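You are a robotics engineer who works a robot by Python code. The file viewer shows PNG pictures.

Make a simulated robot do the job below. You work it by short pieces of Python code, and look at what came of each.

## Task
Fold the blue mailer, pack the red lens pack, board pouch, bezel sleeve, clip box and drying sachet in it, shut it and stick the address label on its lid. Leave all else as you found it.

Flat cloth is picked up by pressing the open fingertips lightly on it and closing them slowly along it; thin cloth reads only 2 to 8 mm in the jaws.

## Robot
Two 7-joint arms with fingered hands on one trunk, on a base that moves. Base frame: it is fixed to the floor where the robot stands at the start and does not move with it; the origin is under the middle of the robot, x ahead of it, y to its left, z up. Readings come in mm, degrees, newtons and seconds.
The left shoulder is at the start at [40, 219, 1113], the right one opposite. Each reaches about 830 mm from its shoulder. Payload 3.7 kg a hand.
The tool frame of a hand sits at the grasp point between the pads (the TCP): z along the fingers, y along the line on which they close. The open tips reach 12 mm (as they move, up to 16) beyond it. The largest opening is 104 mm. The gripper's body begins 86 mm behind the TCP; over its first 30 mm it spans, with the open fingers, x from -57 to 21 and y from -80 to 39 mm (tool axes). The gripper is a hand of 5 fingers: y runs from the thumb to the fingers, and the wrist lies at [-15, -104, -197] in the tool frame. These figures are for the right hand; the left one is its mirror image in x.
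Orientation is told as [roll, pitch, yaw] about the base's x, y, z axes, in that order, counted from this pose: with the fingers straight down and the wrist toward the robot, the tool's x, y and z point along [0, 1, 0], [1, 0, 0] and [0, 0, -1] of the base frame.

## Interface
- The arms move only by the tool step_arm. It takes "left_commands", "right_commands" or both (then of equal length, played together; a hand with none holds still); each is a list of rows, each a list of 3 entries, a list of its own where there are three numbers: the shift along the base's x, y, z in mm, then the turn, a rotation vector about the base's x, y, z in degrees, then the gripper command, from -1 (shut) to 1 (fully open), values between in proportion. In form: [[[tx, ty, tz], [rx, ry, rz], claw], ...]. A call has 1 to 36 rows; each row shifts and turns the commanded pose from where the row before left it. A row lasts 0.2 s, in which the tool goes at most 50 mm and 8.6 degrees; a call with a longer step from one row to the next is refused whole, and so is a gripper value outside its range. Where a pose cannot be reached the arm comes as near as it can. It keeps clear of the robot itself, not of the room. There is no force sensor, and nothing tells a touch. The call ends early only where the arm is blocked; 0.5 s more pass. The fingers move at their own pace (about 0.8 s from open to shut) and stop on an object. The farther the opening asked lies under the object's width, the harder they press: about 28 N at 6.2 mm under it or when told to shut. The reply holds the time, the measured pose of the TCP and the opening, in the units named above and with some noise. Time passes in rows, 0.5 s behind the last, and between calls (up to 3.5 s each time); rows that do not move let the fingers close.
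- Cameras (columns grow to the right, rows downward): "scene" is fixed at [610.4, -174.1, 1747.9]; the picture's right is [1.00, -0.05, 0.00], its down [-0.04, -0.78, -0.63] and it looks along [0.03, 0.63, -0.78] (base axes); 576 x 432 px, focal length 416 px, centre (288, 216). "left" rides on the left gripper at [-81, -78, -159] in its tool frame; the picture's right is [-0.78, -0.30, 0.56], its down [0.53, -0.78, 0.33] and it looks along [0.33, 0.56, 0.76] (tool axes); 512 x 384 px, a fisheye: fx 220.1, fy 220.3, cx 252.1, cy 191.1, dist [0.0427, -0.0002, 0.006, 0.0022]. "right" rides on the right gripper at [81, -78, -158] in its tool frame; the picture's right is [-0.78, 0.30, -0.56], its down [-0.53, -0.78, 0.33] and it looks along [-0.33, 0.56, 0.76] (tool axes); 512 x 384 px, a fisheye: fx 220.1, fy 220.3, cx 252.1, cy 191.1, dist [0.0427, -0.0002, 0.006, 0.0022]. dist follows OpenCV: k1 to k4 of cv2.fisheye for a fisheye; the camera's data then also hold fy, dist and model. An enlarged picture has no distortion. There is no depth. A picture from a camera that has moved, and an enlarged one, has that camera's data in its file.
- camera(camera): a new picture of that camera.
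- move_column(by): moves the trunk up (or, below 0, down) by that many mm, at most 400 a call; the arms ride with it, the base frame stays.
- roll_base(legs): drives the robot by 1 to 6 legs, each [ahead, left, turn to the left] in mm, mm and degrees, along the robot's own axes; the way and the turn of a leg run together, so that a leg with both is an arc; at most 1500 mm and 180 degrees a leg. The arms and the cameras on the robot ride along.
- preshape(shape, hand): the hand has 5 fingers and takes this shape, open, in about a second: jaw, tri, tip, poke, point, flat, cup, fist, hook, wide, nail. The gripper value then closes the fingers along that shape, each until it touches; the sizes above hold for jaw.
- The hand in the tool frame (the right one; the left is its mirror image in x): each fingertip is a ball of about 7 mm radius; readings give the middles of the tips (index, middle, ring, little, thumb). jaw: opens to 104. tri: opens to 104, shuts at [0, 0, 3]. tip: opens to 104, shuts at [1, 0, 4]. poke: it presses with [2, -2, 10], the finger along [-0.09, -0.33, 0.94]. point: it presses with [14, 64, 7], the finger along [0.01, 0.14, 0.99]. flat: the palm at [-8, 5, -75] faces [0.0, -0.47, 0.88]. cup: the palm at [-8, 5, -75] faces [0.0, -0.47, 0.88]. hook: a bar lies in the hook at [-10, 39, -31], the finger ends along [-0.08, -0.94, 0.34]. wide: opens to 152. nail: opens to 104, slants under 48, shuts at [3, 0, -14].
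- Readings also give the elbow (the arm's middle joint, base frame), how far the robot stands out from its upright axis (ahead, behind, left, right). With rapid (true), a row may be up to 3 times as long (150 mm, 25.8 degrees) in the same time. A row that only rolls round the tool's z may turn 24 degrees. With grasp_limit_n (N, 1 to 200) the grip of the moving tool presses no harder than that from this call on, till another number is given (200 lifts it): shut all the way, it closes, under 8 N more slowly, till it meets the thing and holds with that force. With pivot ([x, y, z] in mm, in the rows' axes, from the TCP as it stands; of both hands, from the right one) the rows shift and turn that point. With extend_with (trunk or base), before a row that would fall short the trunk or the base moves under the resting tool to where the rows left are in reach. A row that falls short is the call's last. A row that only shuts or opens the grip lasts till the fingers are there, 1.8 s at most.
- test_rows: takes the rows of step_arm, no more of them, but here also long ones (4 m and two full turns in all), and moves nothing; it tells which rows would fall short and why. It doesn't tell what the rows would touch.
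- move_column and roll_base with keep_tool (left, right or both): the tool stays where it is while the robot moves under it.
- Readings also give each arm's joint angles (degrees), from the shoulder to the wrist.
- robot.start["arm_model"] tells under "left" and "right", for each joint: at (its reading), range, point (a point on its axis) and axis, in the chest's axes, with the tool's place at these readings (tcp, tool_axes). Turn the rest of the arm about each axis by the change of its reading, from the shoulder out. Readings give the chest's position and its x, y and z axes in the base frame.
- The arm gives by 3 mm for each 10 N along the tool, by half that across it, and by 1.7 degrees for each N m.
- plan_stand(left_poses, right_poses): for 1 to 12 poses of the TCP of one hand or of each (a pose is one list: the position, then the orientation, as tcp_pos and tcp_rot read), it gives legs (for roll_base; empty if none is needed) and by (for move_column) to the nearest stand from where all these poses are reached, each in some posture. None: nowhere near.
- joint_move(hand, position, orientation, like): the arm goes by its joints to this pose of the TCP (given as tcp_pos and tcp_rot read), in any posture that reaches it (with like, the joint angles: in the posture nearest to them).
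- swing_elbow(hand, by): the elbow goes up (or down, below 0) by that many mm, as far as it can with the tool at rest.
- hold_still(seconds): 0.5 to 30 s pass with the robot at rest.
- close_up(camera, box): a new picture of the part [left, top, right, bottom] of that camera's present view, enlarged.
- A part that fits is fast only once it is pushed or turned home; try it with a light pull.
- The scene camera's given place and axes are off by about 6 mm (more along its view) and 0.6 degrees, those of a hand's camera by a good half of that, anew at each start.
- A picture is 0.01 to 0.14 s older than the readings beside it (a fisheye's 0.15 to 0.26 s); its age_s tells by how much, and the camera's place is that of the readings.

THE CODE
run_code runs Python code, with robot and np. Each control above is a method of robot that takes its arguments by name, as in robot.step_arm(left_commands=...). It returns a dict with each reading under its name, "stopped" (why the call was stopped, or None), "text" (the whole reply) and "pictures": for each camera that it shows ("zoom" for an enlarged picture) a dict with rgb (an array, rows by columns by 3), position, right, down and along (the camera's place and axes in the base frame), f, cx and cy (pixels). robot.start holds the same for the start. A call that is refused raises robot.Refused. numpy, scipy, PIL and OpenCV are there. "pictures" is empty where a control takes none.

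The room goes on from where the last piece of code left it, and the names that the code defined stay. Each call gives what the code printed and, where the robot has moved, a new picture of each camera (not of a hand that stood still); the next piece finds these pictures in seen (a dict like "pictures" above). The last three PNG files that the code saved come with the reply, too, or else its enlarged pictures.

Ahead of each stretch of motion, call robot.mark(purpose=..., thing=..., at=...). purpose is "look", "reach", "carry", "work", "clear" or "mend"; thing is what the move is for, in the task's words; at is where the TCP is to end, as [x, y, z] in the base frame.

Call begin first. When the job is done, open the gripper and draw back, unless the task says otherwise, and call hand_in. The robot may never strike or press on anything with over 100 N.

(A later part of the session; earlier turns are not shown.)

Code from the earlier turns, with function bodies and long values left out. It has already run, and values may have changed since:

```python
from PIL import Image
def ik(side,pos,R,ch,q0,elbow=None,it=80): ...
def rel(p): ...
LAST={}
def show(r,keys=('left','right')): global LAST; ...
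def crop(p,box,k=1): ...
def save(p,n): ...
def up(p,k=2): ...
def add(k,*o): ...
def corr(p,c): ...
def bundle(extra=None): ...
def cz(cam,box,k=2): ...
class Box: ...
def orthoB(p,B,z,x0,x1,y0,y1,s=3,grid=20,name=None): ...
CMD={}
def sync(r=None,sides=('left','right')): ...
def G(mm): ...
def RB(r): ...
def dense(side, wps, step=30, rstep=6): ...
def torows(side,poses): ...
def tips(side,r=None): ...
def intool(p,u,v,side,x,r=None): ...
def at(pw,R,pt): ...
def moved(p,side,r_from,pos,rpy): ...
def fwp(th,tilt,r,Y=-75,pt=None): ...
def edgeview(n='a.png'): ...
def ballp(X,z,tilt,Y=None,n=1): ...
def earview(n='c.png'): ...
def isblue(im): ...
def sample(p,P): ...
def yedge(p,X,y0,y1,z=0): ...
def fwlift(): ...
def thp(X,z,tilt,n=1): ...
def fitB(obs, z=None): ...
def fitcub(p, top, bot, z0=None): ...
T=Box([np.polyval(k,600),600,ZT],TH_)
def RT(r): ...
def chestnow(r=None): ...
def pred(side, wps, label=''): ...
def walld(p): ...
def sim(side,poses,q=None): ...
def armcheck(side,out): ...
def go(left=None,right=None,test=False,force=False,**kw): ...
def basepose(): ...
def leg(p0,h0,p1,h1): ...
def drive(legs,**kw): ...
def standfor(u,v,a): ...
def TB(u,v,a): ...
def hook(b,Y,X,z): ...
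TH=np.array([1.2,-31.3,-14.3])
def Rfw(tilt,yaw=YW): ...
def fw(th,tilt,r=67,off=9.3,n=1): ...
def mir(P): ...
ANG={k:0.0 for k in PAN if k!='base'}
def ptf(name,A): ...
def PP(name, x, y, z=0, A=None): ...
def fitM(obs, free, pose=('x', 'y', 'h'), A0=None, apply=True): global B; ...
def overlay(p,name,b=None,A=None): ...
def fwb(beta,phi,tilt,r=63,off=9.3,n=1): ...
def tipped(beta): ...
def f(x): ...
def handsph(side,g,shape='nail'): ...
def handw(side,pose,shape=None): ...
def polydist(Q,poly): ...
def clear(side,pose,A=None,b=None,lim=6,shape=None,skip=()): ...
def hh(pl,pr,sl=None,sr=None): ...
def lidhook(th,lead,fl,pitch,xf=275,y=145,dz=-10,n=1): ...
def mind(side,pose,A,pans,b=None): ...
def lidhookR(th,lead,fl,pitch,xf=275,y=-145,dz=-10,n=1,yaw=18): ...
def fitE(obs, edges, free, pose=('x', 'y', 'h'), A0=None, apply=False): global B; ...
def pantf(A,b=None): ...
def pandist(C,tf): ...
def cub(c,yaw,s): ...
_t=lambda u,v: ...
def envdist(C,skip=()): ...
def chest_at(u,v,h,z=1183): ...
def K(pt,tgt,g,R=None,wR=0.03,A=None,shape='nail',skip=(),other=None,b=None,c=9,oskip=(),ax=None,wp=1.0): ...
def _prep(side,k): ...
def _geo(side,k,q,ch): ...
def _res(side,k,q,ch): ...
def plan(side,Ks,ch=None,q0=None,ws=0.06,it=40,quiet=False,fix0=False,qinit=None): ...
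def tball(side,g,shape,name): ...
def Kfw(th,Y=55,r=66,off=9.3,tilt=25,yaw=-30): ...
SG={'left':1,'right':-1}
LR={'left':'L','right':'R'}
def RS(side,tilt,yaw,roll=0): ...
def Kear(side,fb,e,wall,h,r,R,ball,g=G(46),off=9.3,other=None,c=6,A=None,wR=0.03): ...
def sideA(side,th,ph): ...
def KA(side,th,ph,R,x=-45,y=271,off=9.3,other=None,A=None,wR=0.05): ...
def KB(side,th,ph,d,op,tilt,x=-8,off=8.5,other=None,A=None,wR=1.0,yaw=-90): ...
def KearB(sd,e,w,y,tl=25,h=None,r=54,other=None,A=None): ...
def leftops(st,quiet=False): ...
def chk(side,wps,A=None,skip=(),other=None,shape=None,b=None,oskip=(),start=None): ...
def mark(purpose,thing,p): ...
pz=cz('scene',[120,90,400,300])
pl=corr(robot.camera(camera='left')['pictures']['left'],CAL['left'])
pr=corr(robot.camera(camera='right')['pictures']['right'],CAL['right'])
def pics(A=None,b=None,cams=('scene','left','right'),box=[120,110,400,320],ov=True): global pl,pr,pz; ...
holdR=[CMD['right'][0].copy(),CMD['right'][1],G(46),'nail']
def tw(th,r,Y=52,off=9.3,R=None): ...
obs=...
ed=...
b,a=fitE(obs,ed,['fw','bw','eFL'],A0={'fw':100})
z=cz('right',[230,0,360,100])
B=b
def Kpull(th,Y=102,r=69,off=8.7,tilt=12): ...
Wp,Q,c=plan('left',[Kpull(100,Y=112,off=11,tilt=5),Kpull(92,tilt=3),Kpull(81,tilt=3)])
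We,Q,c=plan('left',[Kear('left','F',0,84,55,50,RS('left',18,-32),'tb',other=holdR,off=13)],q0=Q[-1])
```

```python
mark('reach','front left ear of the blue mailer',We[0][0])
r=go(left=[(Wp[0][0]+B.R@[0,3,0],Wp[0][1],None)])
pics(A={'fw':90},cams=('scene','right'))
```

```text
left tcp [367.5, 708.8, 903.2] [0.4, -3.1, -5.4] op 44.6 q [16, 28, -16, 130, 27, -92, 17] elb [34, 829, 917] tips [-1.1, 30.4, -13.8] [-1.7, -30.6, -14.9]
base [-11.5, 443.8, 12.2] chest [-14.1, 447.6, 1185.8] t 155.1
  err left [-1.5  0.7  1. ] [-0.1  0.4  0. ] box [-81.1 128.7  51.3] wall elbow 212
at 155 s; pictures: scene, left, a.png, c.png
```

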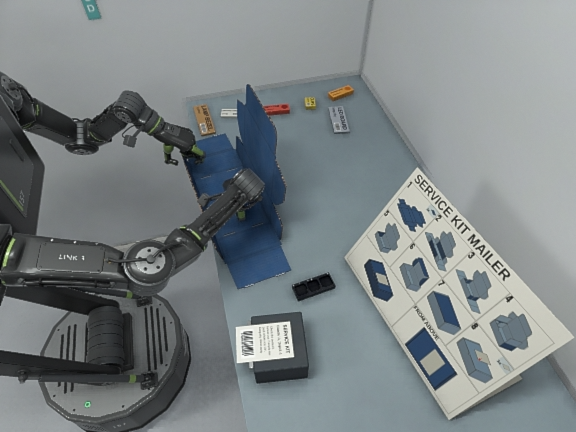

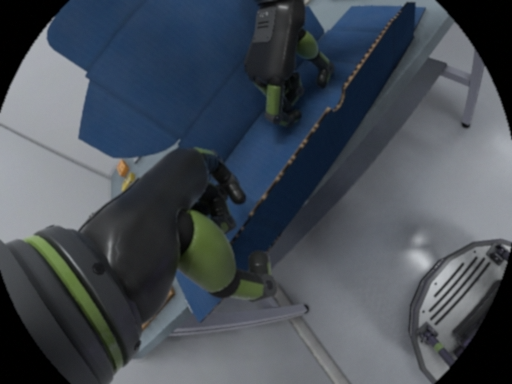

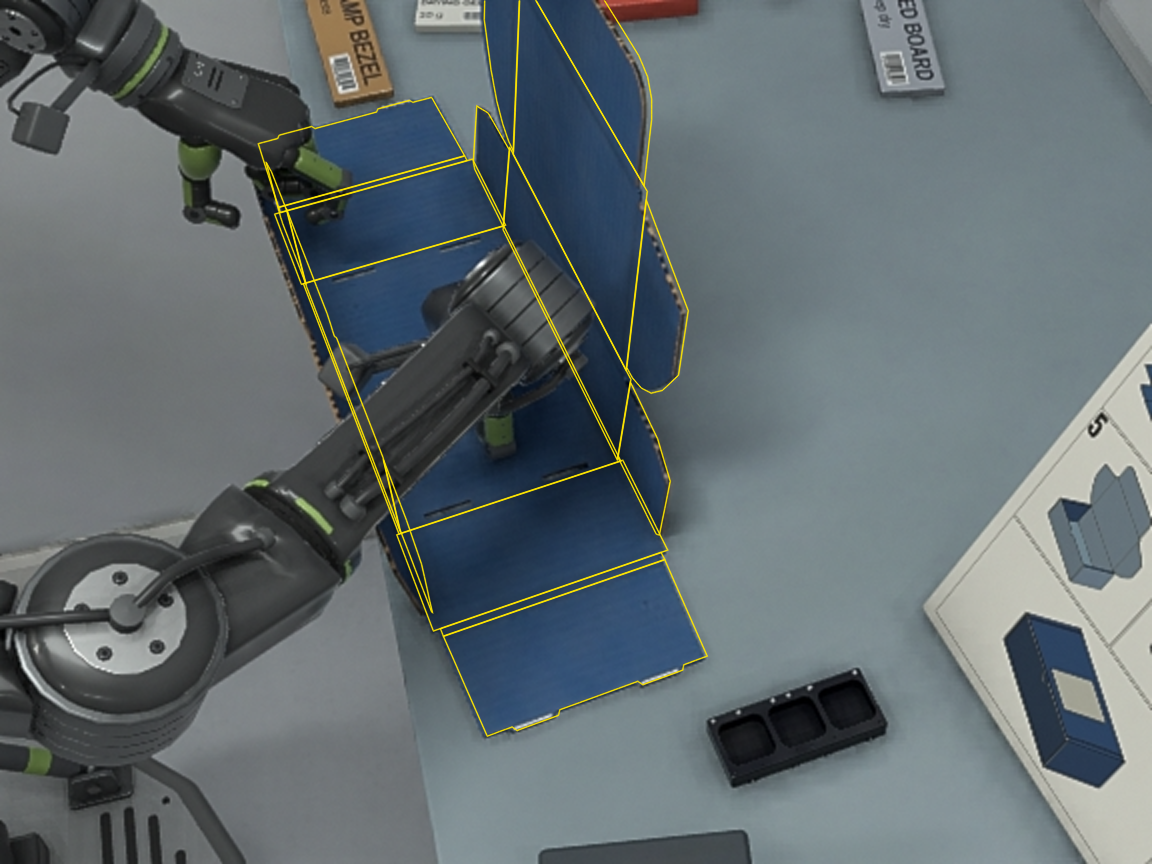

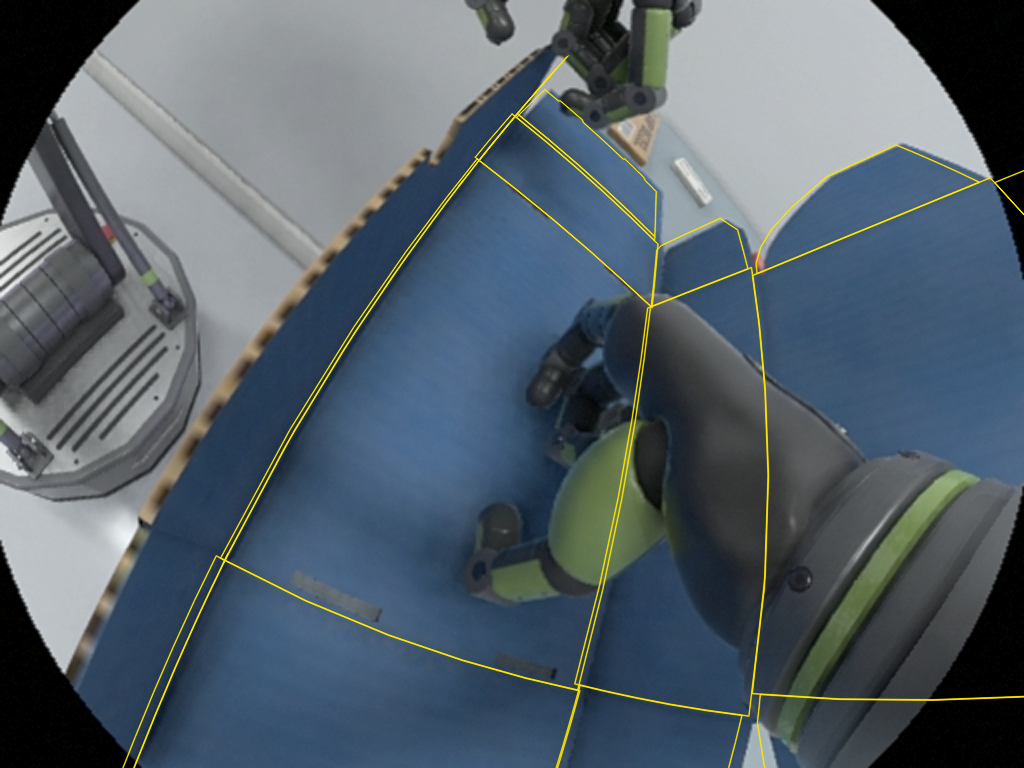

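```python
ed=[(pr,300/2,296/2,'fw',(-154.3,-11.3),(-154.3,-118)),(pr,200/2,432/2,'fw',(-154.3,-11.3),(-154.3,-118)),(pr,490/2,92/2,'fw',(-154.3,11.3),(-154.3,118)),(pz,300,310,'fw',(-154.3,11.3),(-154.3,118))]
b,a=fitE([(pr,143/2,522/2,'fw',-154.3,-118,-1.5),(pr,427/2,151/2,'fw',-154.3,-11.3,-1.5)],ed,['fw'],pose=(),A0={'fw':79})
ANG['fw']=a['fw']; sd='left'
prof=((0,78,-30,12),(8,83,-30,9.3),(28,86,-32,9.3),(50,85,-36,9.3),(72,81,-42,9.3),(95,77,-48,9.3),(115,74,-52,9.3),(130,72,-55,9.3),(143,70,-56,9.3))
Ks=[Kear(sd,'F',e,w,54,50,RS(sd,16,y),'tb',other=holdR,off=off,c=8,wR=0.06) for e,w,y,off in prof]
WE,Q,c=plan(sd,Ks)
chk(sd,WE,A=[k['A'] for k in Ks],skip=('tb',),other=holdR)
print(armcheck('left',sim('left',dense('left',WE))))
```

```text
{'fw': 81.3} T [72.8 -0.   3. ] 7.8 res [[3, -2], [-2, 1]] [-2, 0, 1, -3]
tcp [-72, 151, 41] z [0.19, -0.12, -0.97] y [0.83, -0.51, 0.22] q [4, 34, -7, 129, 36, -71, 6] e0 mt/eFL 12 ib/table 58 oh 105
tcp [-58, 151, 45] z [0.21, -0.14, -0.97] y [0.82, -0.51, 0.25] q [6, 34, -7, 126, 37, -69, 5] e0 mt/eFL 14 ib/table 62 oh 104
tcp [-38, 148, 47] z [0.22, -0.15, -0.97] y [0.81, -0.53, 0.26] q [9, 34, -9, 122, 40, -68, 2] e0 mt/eFL 15 tip/table 61 oh 100
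tcp [-23, 138, 49] z [0.22, -0.16, -0.96] y [0.77, -0.58, 0.27] q [13, 33, -11, 118, 43, -67, -2] e0 mdip/eFL 15 tip/table 55 oh 90
tcp [-16, 120, 53] z [0.21, -0.18, -0.96] y [0.72, -0.64, 0.27] q [17, 33, -13, 116, 46, -67, -6] e0 mdip/eFL 12 tip/table 56 oh 76
tcp [-17, 99, 57] z [0.19, -0.2, -0.96] y [0.65, -0.71, 0.28] q [20, 32, -16, 113, 51, -67, -10] e0 mdip/eFL 10 tip/table 59 oh 58
tcp [-25, 79, 58] z [0.16, -0.22, -0.96] y [0.57, -0.77, 0.28] q [22, 31, -18, 112, 55, -68, -14] e0 tip/eFL 11 tip/table 61 oh 39
tcp [-35, 65, 57] z [0.13, -0.23, -0.97] y [0.48, -0.84, 0.26] q [25, 31, -20, 110, 60, -70, -20] e0 tip/eFL 8 tip/table 61 oh 24
tcp [-49, 53, 54] z [0.11, -0.19, -0.98] y [0.31, -0.92, 0.22] q [28, 31, -24, 109, 65, -73, -28] e0 tip/eFL 7 tip/table 61 oh 22
cost 3.4
  l 0 [-72, 151, 41] (12.4, 'mt', 'eFL') (57.8, 'ib', 'table') 90
  l 1 [-58, 152, 45] (12.9, 'mt', 'eFL') (59.3, 'ib', 'table') 104
  l 2 [-38, 148, 47] (14.2, 'mt', 'eFL') (61.0, 'tip', 'table') 100
  l 3 [-23, 138, 49] (14.6, 'mdip', 'eFL') (54.8, 'tip', 'table') 90
  l 4 [-16, 120, 53] (11.8, 'mdip', 'eFL') (54.9, 'tip', 'table') 76
  l 5 [-17, 99, 57] (9.5, 'mdip', 'eFL') (56.6, 'tip', 'table') 58
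  l 6 [-25, 79, 58] (9.4, 'mdip', 'eFL') (59.3, 'tip', 'table') 39
  l 7 [-35, 65, 57] (8.0, 'tip', 'eFL') (60.6, 'tip', 'table') 24
  l 8 [-49, 53, 54] (7.2, 'tip', 'eFL') (60.7, 'tip', 'table') 20
{'err': np.float64(0.028382591939973133), 'wall': np.float64(182.67002121987485), 'table': np.float64(174.26287135958103), 'disp': np.float64(456.69880882892403), 'card': np.float64(561.3347708331435), 'q': array([ 28.,  32., -24., 109.,  65., -73., -28.]), 'elbowT': array([-269.,  316.,  104.])}
at 155 s; pictures: none, as the robot has not moved
```

```python
prof=((0,81,-30,12),(8,85,-30,9.3),(28,88,-32,9.3),(50,87,-36,9.3),(72,83,-42,9.3),(95,79,-48,9.3),(115,76,-52,9.3),(130,74,-55,9.3),(142,72,-56,9.3))
Ks=[Kear(sd,'F',e,w,54,50,RS(sd,16,y),'tb',other=holdR,off=off,c=8,wR=0.06) for e,w,y,off in prof]
WE,Q,c=plan(sd,Ks,quiet=True)
mark('work','front left ear of the blue mailer',WE[-1][0])
r=go(left=WE)
pics(A=Ks[-1]['A'])
```

```text
left tcp [425.4, 649.9, 907.2] [3.3, -14.5, -52.1] op 45.2 q [27, 32, -23, 109, 66, -71, -29] elb [83, 854, 951] tips [-1.1, 30.4, -13.8] [-1.1, -29.7, -15.0]
base [-11.4, 443.8, 12.2] chest [-14.0, 447.7, 1184.8] t 158.2
  err left [-0.6 -0.1  0.3] [-0.  -0.3 -0.2] box [-46.5  53.7  55.3] wall elbow 198
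at 158 s; pictures: scene, left, a.png, b.png, c.png
```

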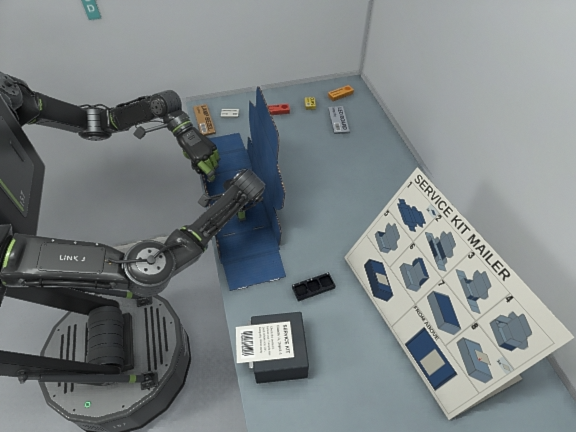

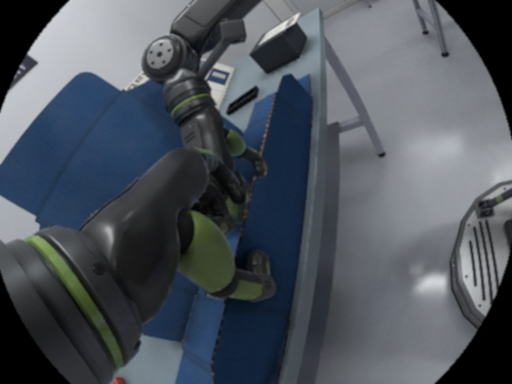

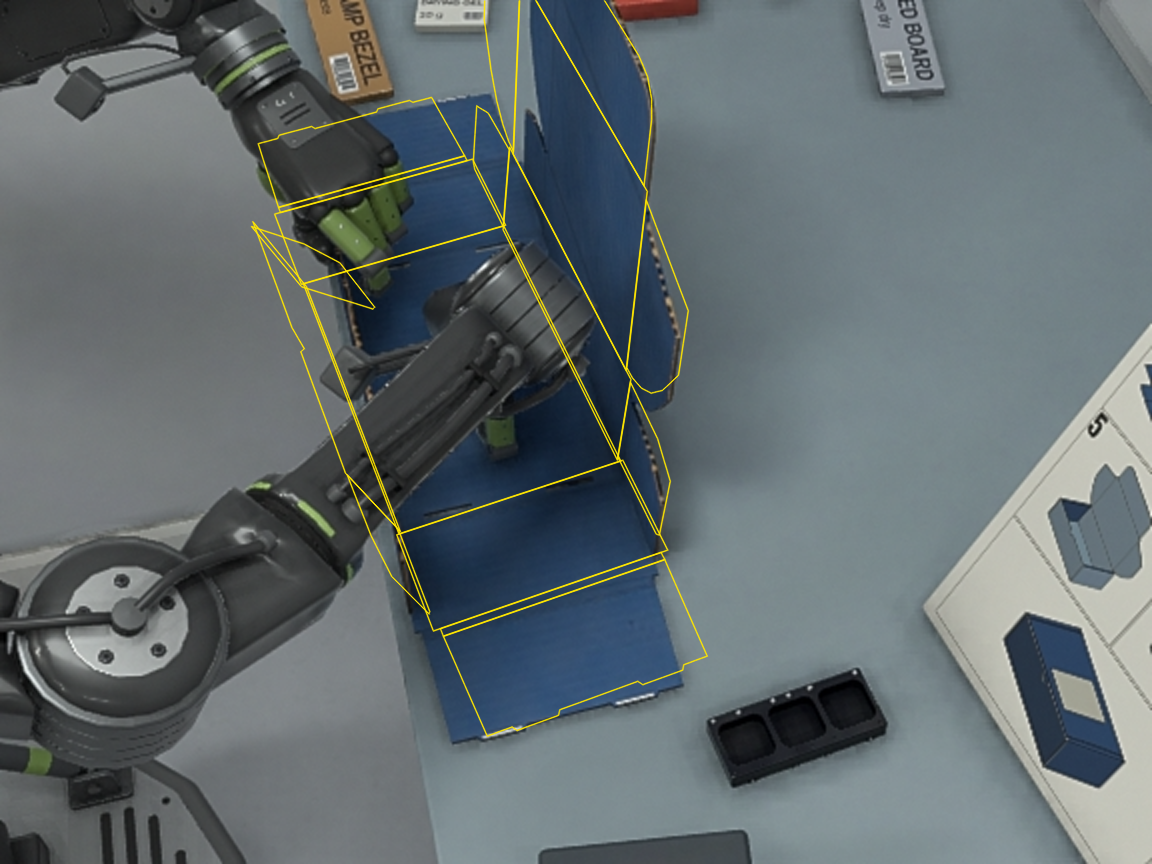

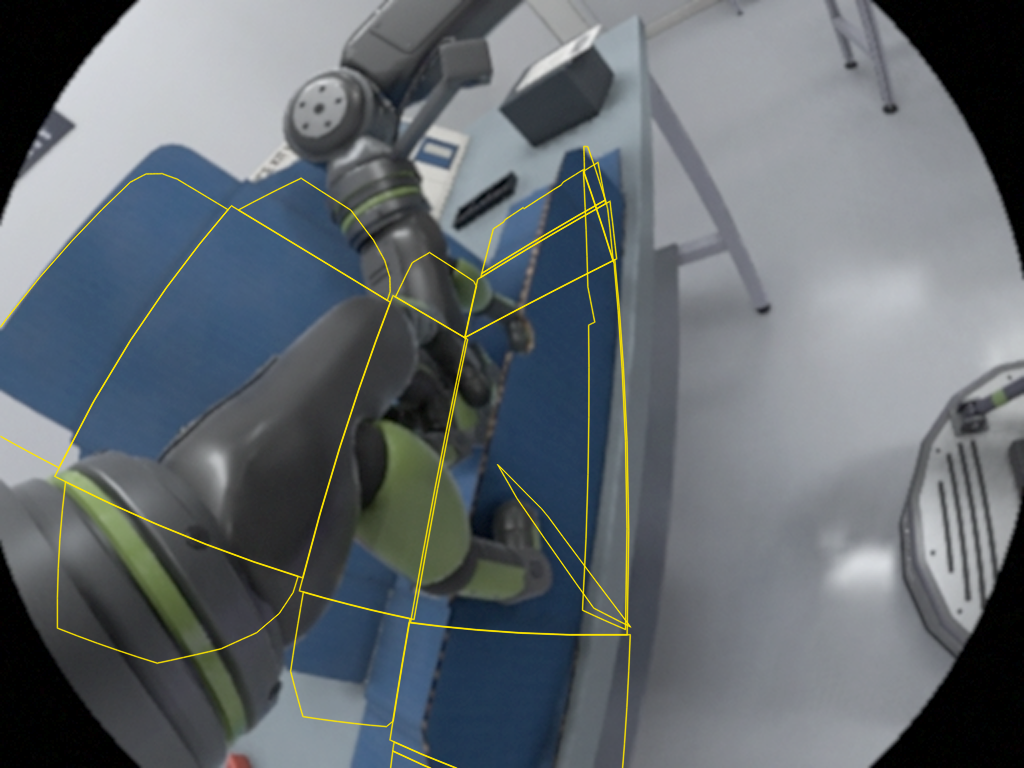

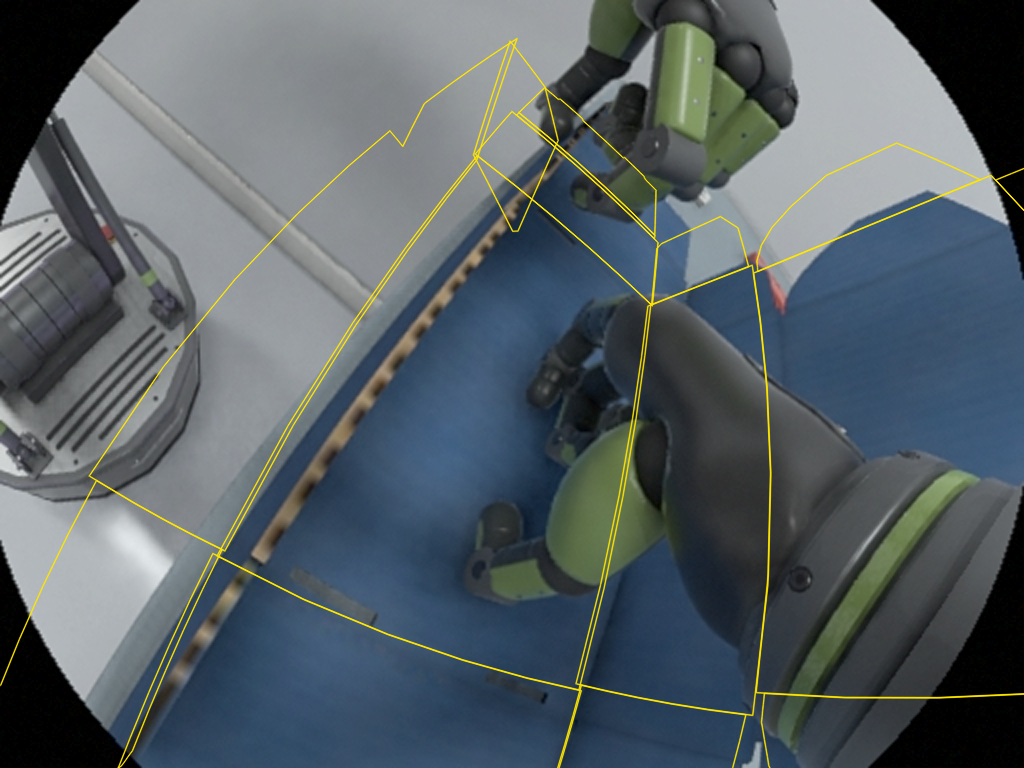

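```python
pics(ov=False)
```

```text
at 158 s; pictures: a.png, b.png, c.png
```

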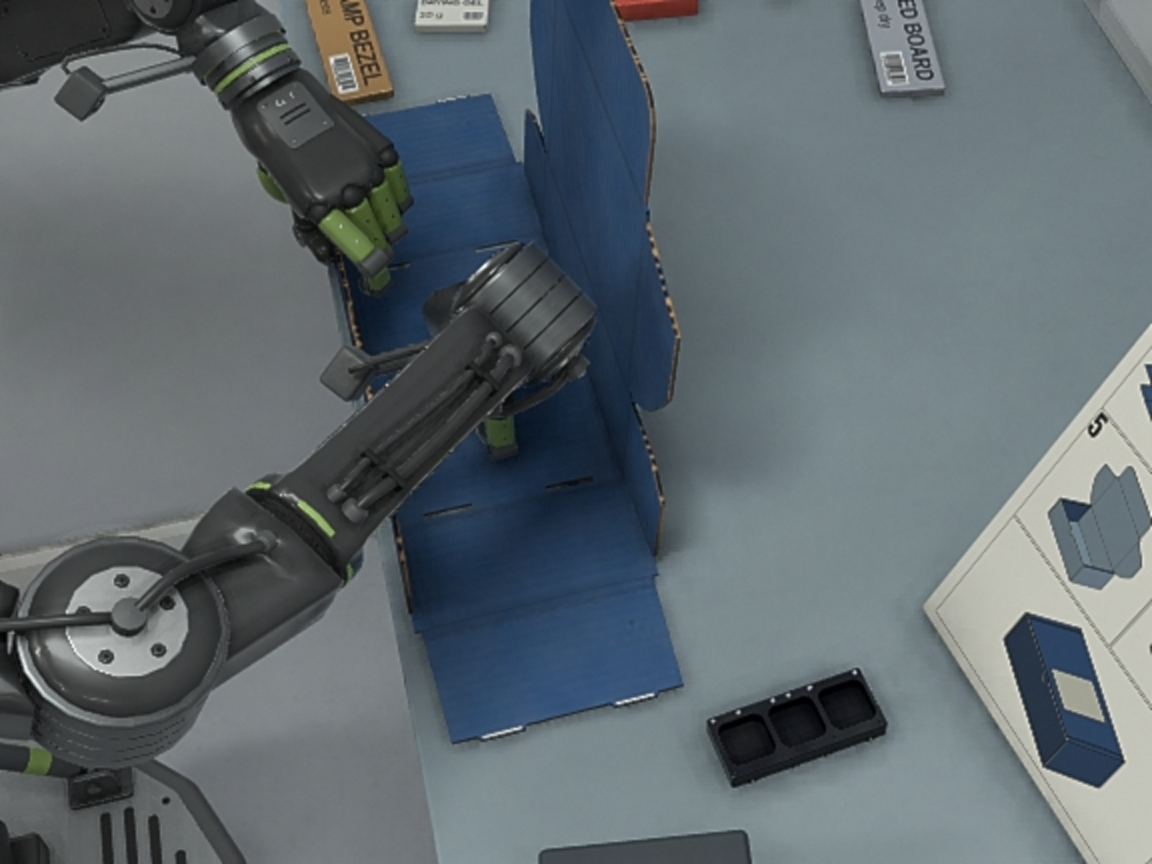

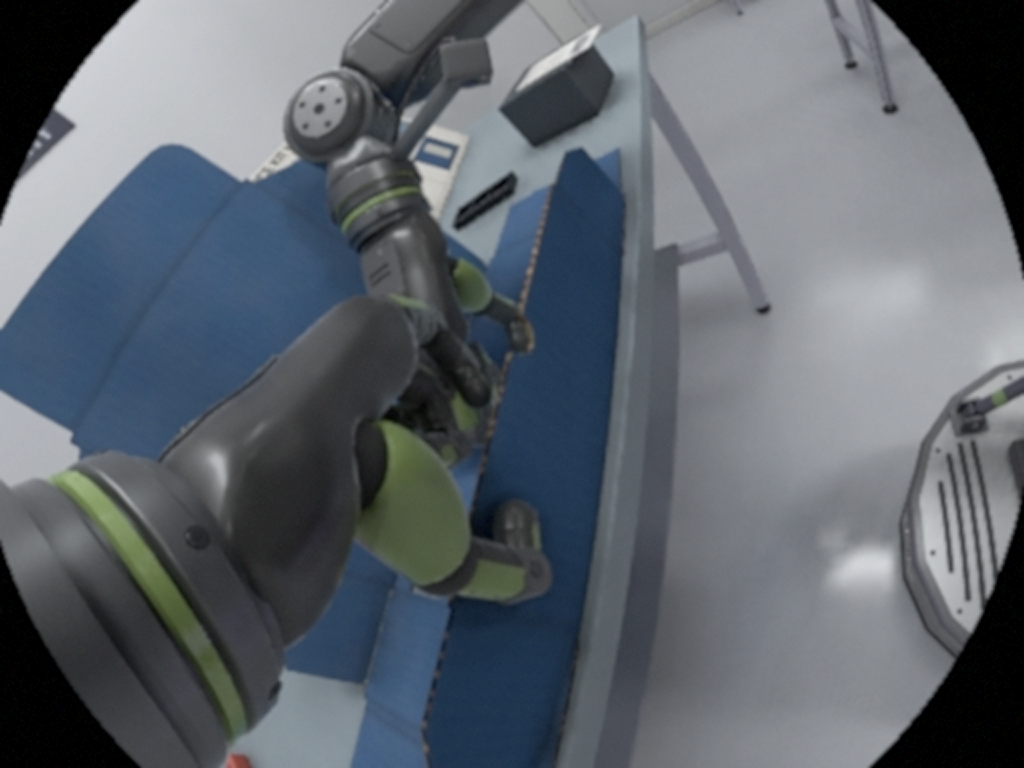

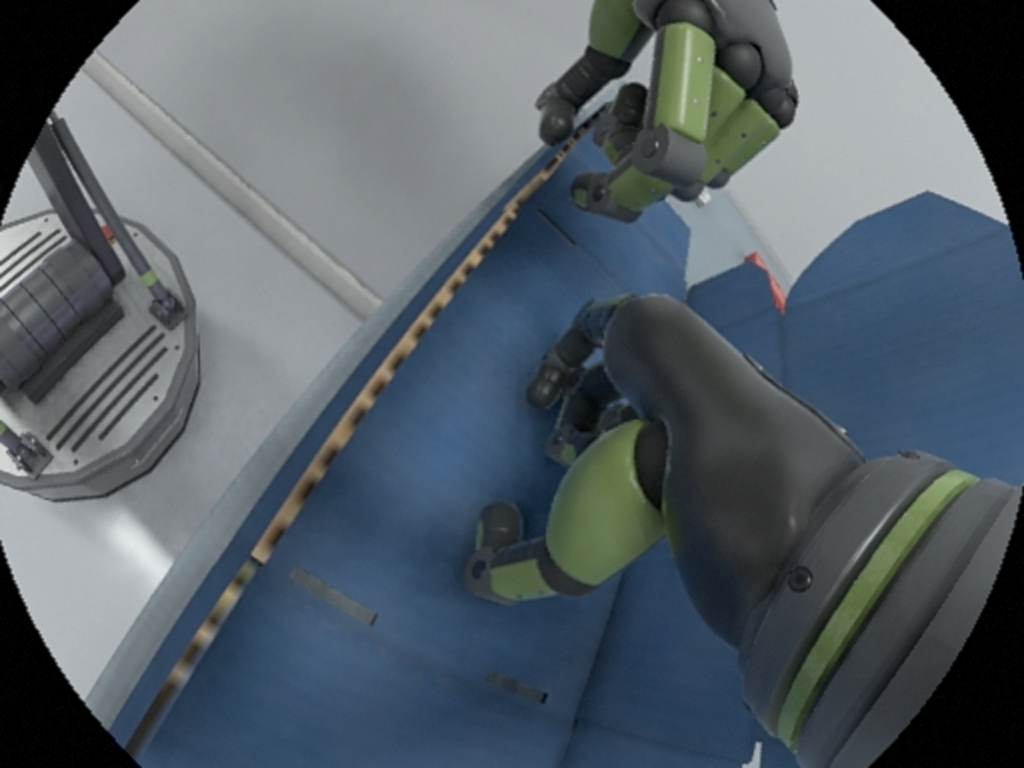

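```python
obs=[(pz,452,743,'iR',-70.5,-281.4),(pz,682,685,'iR',70.5,-281.4),(pz,491,94,'iL',70.5,281.4),(pz,414,632,'sR',-78,-199.3),(pz,658,573,'sR',78,-199.3),(pz,527,109,'eBL',136.7,190),
(pl,620/2,150/2,'iR',-70.5,-281.4),(pr,927/2,191/2,'lfL',273.6,179),(pr,258/2,560/2,'fw',-154.3,-118,-1.5),(pl,582/2,149/2,'eFR',-136.7,-190,-3),(pr,690/2,229/2,'iL',70.5,281.4),(pl,426/2,738/2,'eFL',-149,165,-1.5),(pl,449/2,600/2,'fw',-154.3,118,-1.5)]
ed=[(pr,400/2,352/2,'fw',(-154.3,-11.3),(-154.3,-118)),(pz,350,310,'fw',(-154.3,11.3),(-154.3,118)),(pl,500/2,400/2,'fw',(-154.3,11.3),(-154.3,118))]
b,a=fitE(obs,ed,['fw','bw','eFL'],A0={'fw':95})
print(clear('left',[np.array(LAST['left_tcp_pos']),CMD['left'][1],G(46)],a,b=b,lim=12))
print('thumb',b.l(CMD['left'][0]+CMD['left'][1]@TH),'R',b.l(CMD['right'][0]))
pics(A=a,b=b,cams=('scene','left'))
```

```text
{'x': 500.6, 'y': 612.7, 'h': 13.0, 'fw': 95.8, 'bw': 81.4, 'eFL': -2.2} T [85.5 -5.1  3. ] 1.1 res [[0, 0], [0, 0], [0, 1], [0, 0], [0, 0], [-1, 0], [-3, 1], [-1, 1], [-3, 0], [-5, 2], [-3, 0], [1, -2], [-4, 4]] [-1, -7, -4]
[(0.3, 'tb', 'fw'), (5.5, 'ib', 'fw'), (7.2, 'mdip', 'fw'), (9.8, 'tip', 'fw')]
thumb [-78.4  84.   61.2] R [ -4.4 -30.8 -12. ]
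at 158 s; pictures: a.png, b.png
```

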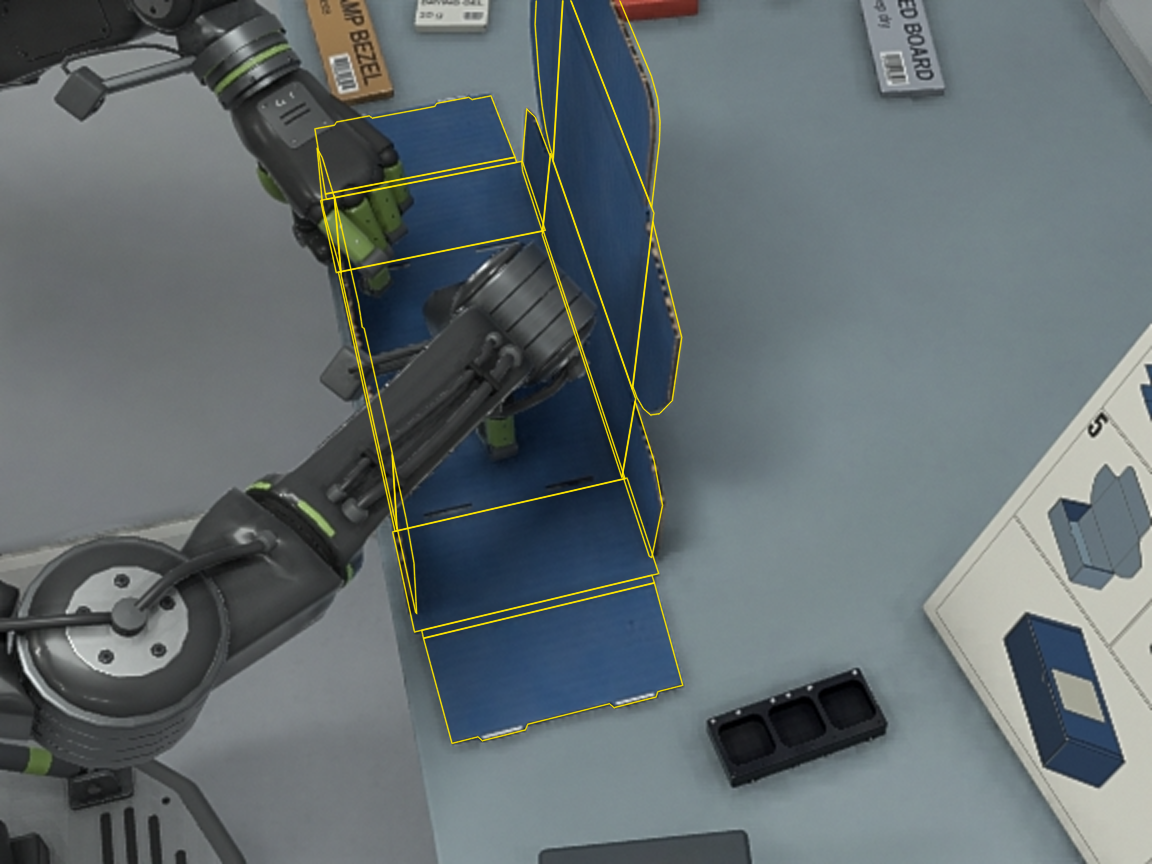

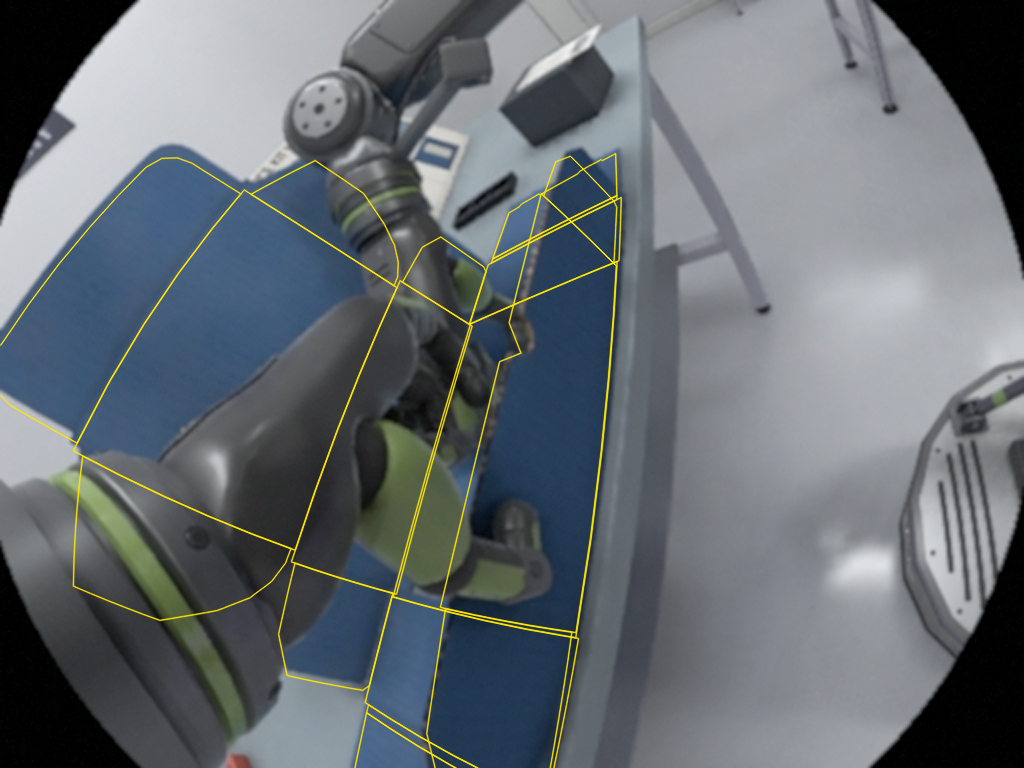

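```python
B=b; ANG.update({'fw':81.3,'bw':81.2,'eFL':0})
holdR=[CMD['right'][0].copy(),CMD['right'][1],G(46),'nail']
upR=[B.w([0,-42,26]),RB([0,0,88]),G(104),'nail']
Wp,Q,c=plan('left',[Kpull(88,Y=48,off=13,tilt=3,r=68),Kpull(74,Y=48,tilt=3,r=68)])
Wp=[Wp[0],Wp[1],(Wp[1][0]+B.R@[-44,-2,0],Wp[1][1],None,4)]
chk('left',Wp[:2],A=[{'fw':88},{'fw':74}],other=upR)
Wr=[(CMD['right'][0]+[0,0,20],None,None),(upR[0],upR[1],G(70)),(upR[0]+B.R@[-28,0,0],None,G(104),4)]
chk('right',Wr,other=Wp[1])
print(len(dense('left',Wp[:2])),len(dense('right',Wr[:2])))
print(armcheck('left',sim('left',dense('left',Wp))))
```

```text
tcp [-93, 61, 53] z [0.01, 0.04, -1.0] y [0.91, -0.41, -0.01] q [28, 24, -31, 123, 27, -95, 20] e0 mdip/fw 2 idip/table 71 oh 31
tcp [-114, 61, 51] z [0.03, -0.0, -1.0] y [0.91, -0.42, 0.03] q [23, 26, -29, 128, 27, -93, 21] e0 mdip/fw 4 idip/table 71 oh 46
cost 2.9
  l 0 [-93, 61, 53] (-6.7, 'tb', 'fw') (57.3, 'tb', 'table') 27
  l 1 [-114, 61, 51] (0.2, 'ib', 'fw') (62.3, 'ib', 'table') 40
  r 0 [-4, -31, 8] (-0.1, 'tb', 'base') (2.9, 'tb', 'table') 40
  r 1 [0, -42, 26] (17.7, 'tb', 'base') (20.7, 'tb', 'table') 42
  r 2 [-28, -42, 26] (16.4, 'tb', 'base') (19.4, 'tb', 'table') 33
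9 3
{'err': np.float64(0.006806782993686193), 'wall': np.float64(197.43994778279574), 'table': np.float64(179.17034790175103), 'disp': np.float64(377.2945322423781), 'card': np.float64(524.8344291494567), 'q': array([ 19.,  28., -30., 136.,  24., -96.,  25.]), 'elbowT': array([-307.,  295.,   71.])}
at 158 s; pictures: none, as the robot has not moved
```

```python
def Kpull(th,Y=102,r=69,off=8.7,tilt=12,yaw=-25):
    return K(tball('left',G(46),'nail','ib'),B.w(PP('fw',-76.5-r,Y,-1.5+off,{'fw':th})),G(46),RS('left',tilt,yaw),A={'fw':th},skip=('ib',),other=upR,c=3,wR=0.3)
Wp,Q,c=plan('left',[Kpull(86,Y=42,off=13,tilt=3,r=69,yaw=-55),Kpull(74,Y=45,tilt=3,r=68,yaw=-52)])
Wp=[Wp[0]+(2,),Wp[1]+(2,),(Wp[1][0]+B.R@[-44,-2,0],Wp[1][1],None,4)]
Wr=[(CMD['right'][0]+[0,0,18],None,None,2),(upR[0],upR[1],G(70),2),(upR[0]+B.R@[-28,0,0],None,G(104),4)]
chk('left',Wp[:2],A=[{'fw':86},{'fw':74}],other=upR)
mark('mend','blue mailer',Wp[-1][0])
r=go(left=Wp,right=Wr)
pics(ov=False,cams=('scene','left'))
```

```text
tcp [-85, 66, 53] z [0.03, -0.04, -1.0] y [0.57, -0.82, 0.05] q [30, 32, -27, 114, 56, -81, -11] e0 mdip/fw 3 tb/table 64 oh 38
tcp [-105, 68, 51] z [0.02, -0.03, -1.0] y [0.61, -0.8, 0.03] q [28, 34, -27, 118, 54, -82, -6] e0 mdip/fw 2 tb/table 71 oh 54
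cost 0.7
  l 0 [-85, 66, 53] (-8.0, 'tb', 'fw') (57.5, 'tb', 'table') 29
  l 1 [-105, 68, 51] (0.2, 'ib', 'fw') (62.3, 'ib', 'table') 42
left tcp [339.9, 645.1, 903.2] [0.3, -1.9, -39.8] op 45.1 q [22, 36, -26, 128, 52, -84, -2] elb [53, 866, 949] tips [-1.1, 30.4, -13.8] [-1.1, -29.7, -15.0]
right tcp [482.1, 564.2, 878.1] [0.1, 0.0, 100.9] op 98.1 q [68, 20, -74, 75, 92, -63, -43] elb [368, 212, 1076] tips [0.5, 58.5, 2.3] [-0.3, -60.3, 0.8]
base [-11.5, 443.8, 12.2] chest [-13.5, 448.0, 1184.6] t 160.3
  err left [-0.8  1.   0. ] [ 0.2 -0.1 -0. ] box [-149.4   67.7   51.3] wall elbow 180
  err right [-0.7 -1.2  0.2] [-0.   0.1 -0.1] box [-28.9 -43.1  26.2] wall elbow 180
at 160 s; pictures: scene, right, left, a.png, b.png
```

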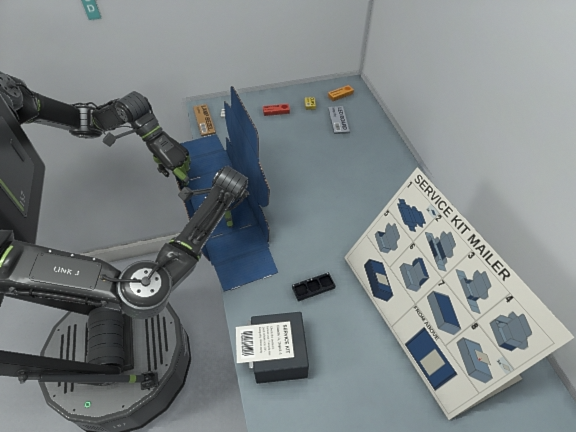

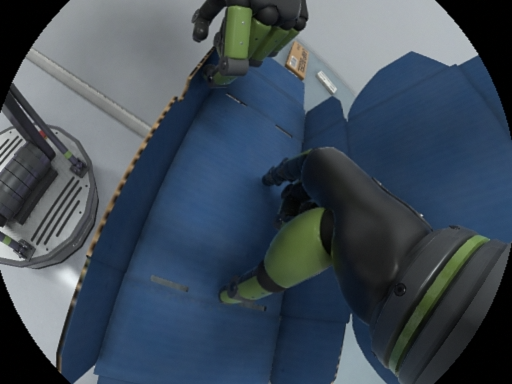

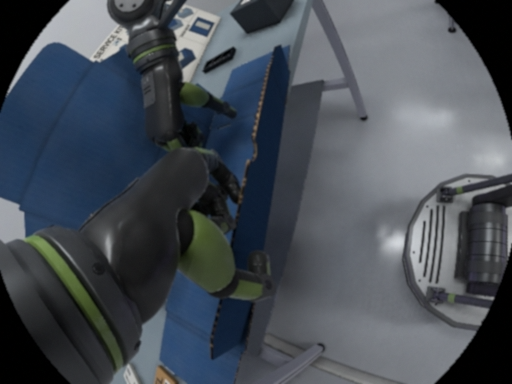

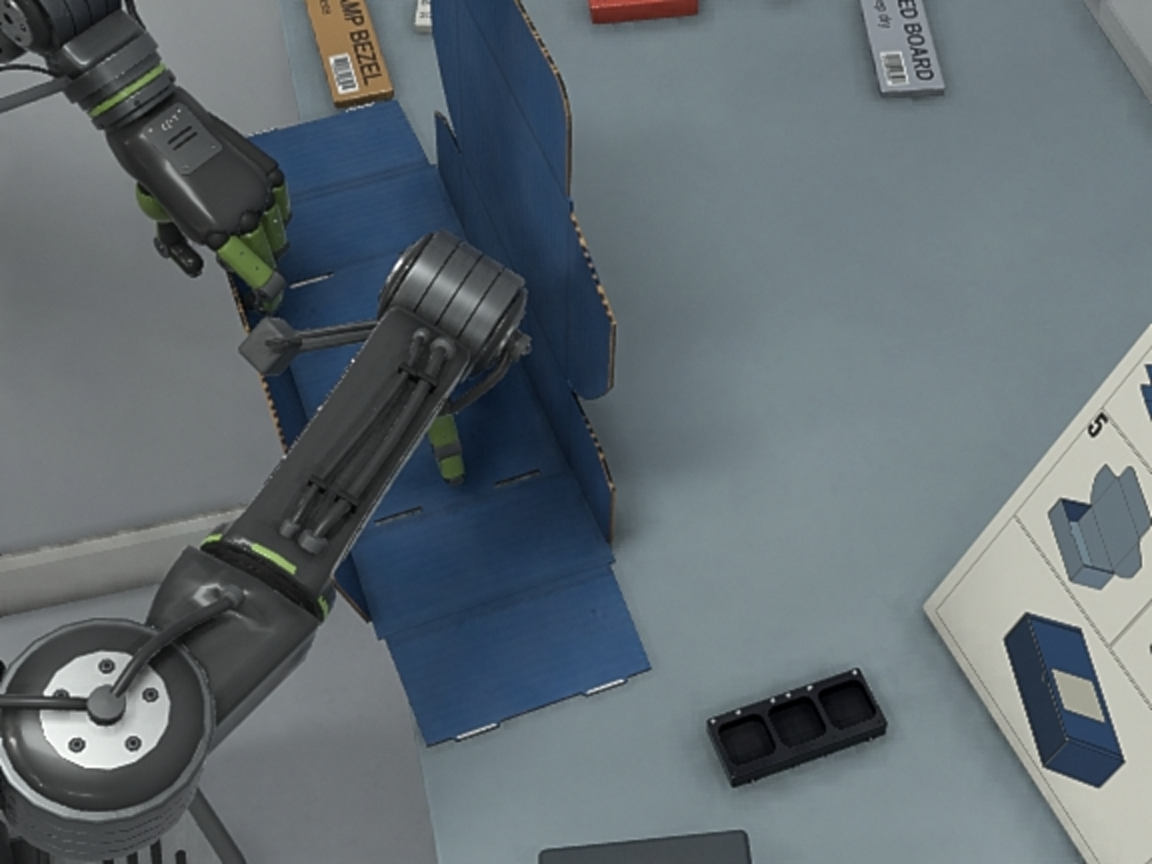

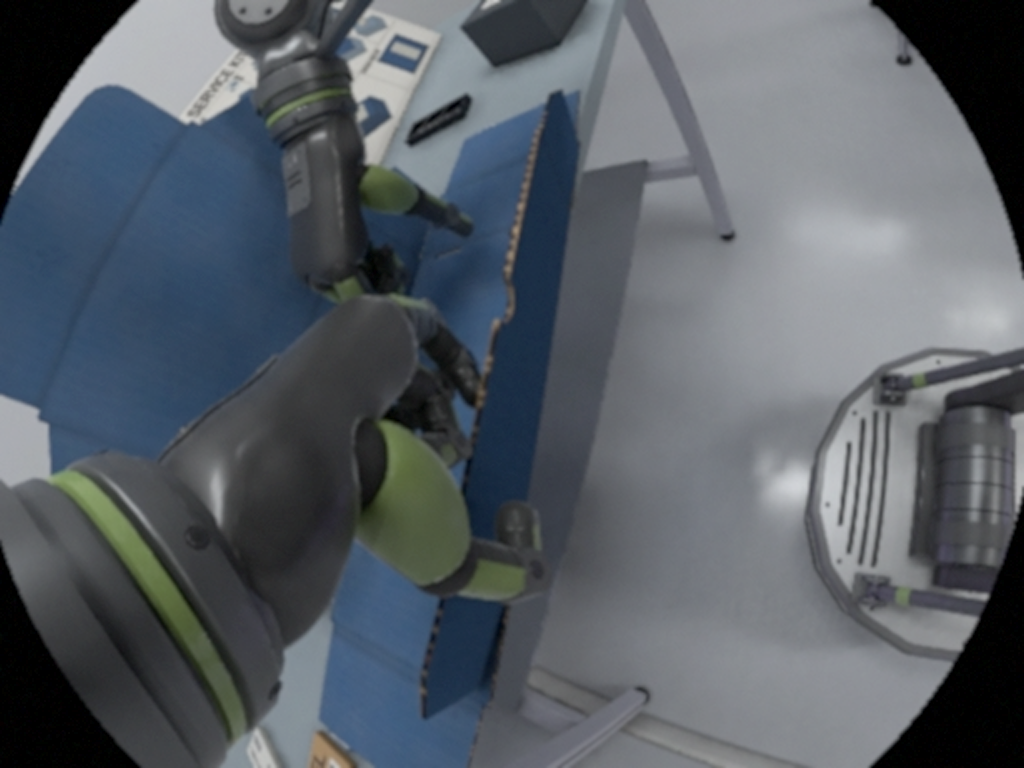

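```python
obs=[(pz,427,746,'iR',-70.5,-281.4),(pz,651,669,'iR',70.5,-281.4),(pz,396,99,'iL',70.5,281.4),(pz,379,640,'sR',-78,-199.3),(pz,616,561,'sR',78,-199.3),(pz,437,112,'eBL',136.7,190),
(pl,580/2,91/2,'iR',-70.5,-281.4),(pl,425/2,717/2,'eFL',-136.7,190,-1.5),(pl,442/2,600/2,'fw',-154.3,118,-1.5),(pl,497/2,322/2,'fw',-154.3,11.3,-1.5),(pl,508/2,275/2,'fw',-154.3,-11.3,-1.5)]
ed=[(pz,240,310,'fw',(-154.3,11.3),(-154.3,118)),(pz,278,425,'fw',(-154.3,-11.3),(-154.3,-118))]
b,a=fitE(obs,ed,['fw','bw'],A0={'fw':76})
B=b
holdR=[B.w([12,-45,0.5]),RB([0,0,86]),G(104),'nail']
print(B.l(CMD['right'][0]),T.l(B.w([-45,271,0])),T.l(B.w([-58,269,0])))
GJ=-1.0
def KearJ(sd,fb,e,wall,R,h=20,r=60,other=None,A=None,wR=0.05,gap=0,b=None):
    # closed jaw; whichever fingertip leads touches the ear
    s=SG[sd]; pn='e'+fb+LR[sd]; AA={**(A or {}),pn:e,('fw' if fb=='F' else 'bw'):wall}; bb=b or B
    Rm,tm=ptf(pn,{**ANG,**AA}); nrm=bb.R@Rm[:,2]
    n,a=handsph(sd,GJ,'jaw'); idx=[n.index(x) for x in('ib','mb','rb','tb')]; i=idx[int(np.argmax((a[idx,:3]@R.T)@nrm))]
    return K(a[i,:3],bb.w(PP(pn,(76.5+h)*(1 if fb=='B' else -1),s*(118+r),-1.5-8.6-gap,AA)),GJ,R,A=AA,shape='jaw',skip=('ib','mb','rb'),other=other,c=3,wR=wR,b=b)
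sd='left'
for yaw,tl in ((-45,35),(-30,30),(-15,25)):
    print('front',yaw,tl)
    Ks=[KearJ(sd,'F',e,w,RS(sd,tl,yaw+dy),other=holdR) for e,w,dy in ((0,81,0),(30,86,0),(60,84,-3),(90,81,-6),(122,77,-10))]
    W,Q,c=plan(sd,Ks)
print('back')
Ks=[KearJ(sd,'B',e,w,RS(sd,38,y),other=holdR,A={'eFL':81}) for e,w,y in ((0,81,-70),(30,86,-65),(60,84,-60),(90,81,-55),(122,77,-55))]
W,Q,c=plan(sd,Ks,q0=Q[-1])
```

```text
{'x': 456.8, 'y': 610.7, 'h': 18.8, 'fw': 75.5, 'bw': 82.9} T [42.2  2.1  3. ] 6.9 res [[0, 0], [0, -1], [3, 2], [-2, -1], [0, -1], [0, -1], [-1, 0], [7, 2], [3, -17], [0, -1], [-1, 1]] [-2, 0]
[ 10.  -51.2  26. ] [-34.9 265.8   3. ] [-47.5 262.2   3. ]
front -45 35
tcp [-105, 157, 9] z [0.69, -0.31, -0.65] y [0.55, -0.36, 0.75] q [-35, 37, -6, 126, 72, 5, -50] e0 rdip/eFL 2 lb/table 70 oh 165
tcp [-75, 155, 17] z [0.56, -0.44, -0.7] y [0.6, -0.37, 0.71] q [-26, 45, -6, 122, 84, -4, -44] e0 mdip/eFL 1 lb/table 40 oh 146
tcp [-34, 164, 21] z [0.54, -0.45, -0.71] y [0.61, -0.37, 0.7] q [-18, 46, -7, 116, 87, -8, -44] e0 idip/eFL 2 tb/table 14 oh 137
tcp [-22, 136, 25] z [0.48, -0.5, -0.72] y [0.58, -0.44, 0.69] q [-9, 45, -12, 114, 88, -15, -44] e0 idip/eFL 3 tb/table 14 oh 108
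tcp [-28, 103, 28] z [0.44, -0.52, -0.73] y [0.51, -0.53, 0.68] q [-4, 45, -16, 114, 87, -19, -45] e0 idip/eFL 3 tb/table 17 oh 80
cost 13.6
front -30 30
tcp [-104, 157, 9] z [0.7, -0.28, -0.65] y [0.55, -0.36, 0.75] q [-36, 31, -3, 127, 31, 0, -14] e0 rdip/eFL 2 lb/table 70 oh 164
tcp [-67, 168, 17] z [0.66, -0.32, -0.68] y [0.59, -0.34, 0.73] q [-28, 36, -2, 124, 37, -5, -9] e0 idip/eFL 3 tb/table 42 oh 153
tcp [-35, 164, 20] z [0.6, -0.38, -0.7] y [0.65, -0.28, 0.71] q [-20, 37, -4, 120, 41, -11, -4] e0 idip/eFL 3 tb/table 15 oh 137
tcp [-24, 135, 25] z [0.53, -0.42, -0.73] y [0.67, -0.32, 0.67] q [-13, 37, -8, 119, 43, -17, -3] e0 idip/eFL 3 tb/table 14 oh 108
tcp [-30, 103, 28] z [0.49, -0.43, -0.76] y [0.64, -0.41, 0.65] q [-9, 37, -12, 121, 42, -22, -4] e0 idip/eFL 3 tb/table 17 oh 80
cost 9.7
front -15 25
tcp [-108, 159, 19] z [0.33, -0.45, -0.83] y [0.77, -0.38, 0.52] q [-31, 52, 0, 130, 47, -17, 9] e0 rpip/eFL -9 elb/wall 25 oh 169
tcp [-61, 182, 17] z [0.53, -0.42, -0.74] y [0.79, -0.09, 0.61] q [-27, 34, 2, 125, 31, -17, 17] e0 idip/eFL 1 lb/table 32 oh 163
tcp [-37, 163, 21] z [0.48, -0.4, -0.78] y [0.83, -0.1, 0.55] q [-18, 31, -1, 125, 27, -29, 21] e0 idip/eFL 2 tb/table 18 oh 137
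tcp [-26, 135, 26] z [0.4, -0.36, -0.84] y [0.84, -0.21, 0.49] q [-9, 32, -6, 125, 26, -40, 19] e0 idip/eFL 3 tb/table 16 oh 108
tcp [-31, 102, 29] z [0.34, -0.34, -0.88] y [0.81, -0.36, 0.46] q [-3, 34, -12, 126, 30, -45, 15] e0 tip/eFL 3 tb/table 20 oh 80
cost 118.8
back
tcp [90, 187, 16] z [0.33, -0.53, -0.78] y [0.27, -0.74, 0.61] q [26, 37, -11, 69, 110, -63, -86] e0 idip/eBL -6 tb/table 5 oh 166
tcp [56, 183, 17] z [0.18, -0.67, -0.72] y [0.49, -0.58, 0.66] q [20, 40, -12, 73, 120, -60, -72] e0 idip/eBL 2 tb/table 6 oh 153
tcp [33, 165, 20] z [0.18, -0.65, -0.74] y [0.45, -0.61, 0.65] q [16, 42, -14, 82, 120, -55, -71] e0 idip/eBL 3 tb/table 9 oh 131
tcp [22, 136, 25] z [0.22, -0.61, -0.76] y [0.38, -0.66, 0.65] q [15, 43, -17, 89, 117, -49, -71] e0 idip/eBL 2 tb/table 14 oh 103
tcp [29, 103, 28] z [0.27, -0.63, -0.73] y [0.37, -0.64, 0.68] q [16, 40, -19, 90, 114, -44, -71] e0 mdip/eBL 3 tb/table 17 oh 71
cost 65.9
at 160 s; pictures: none, as the robot has not moved
```

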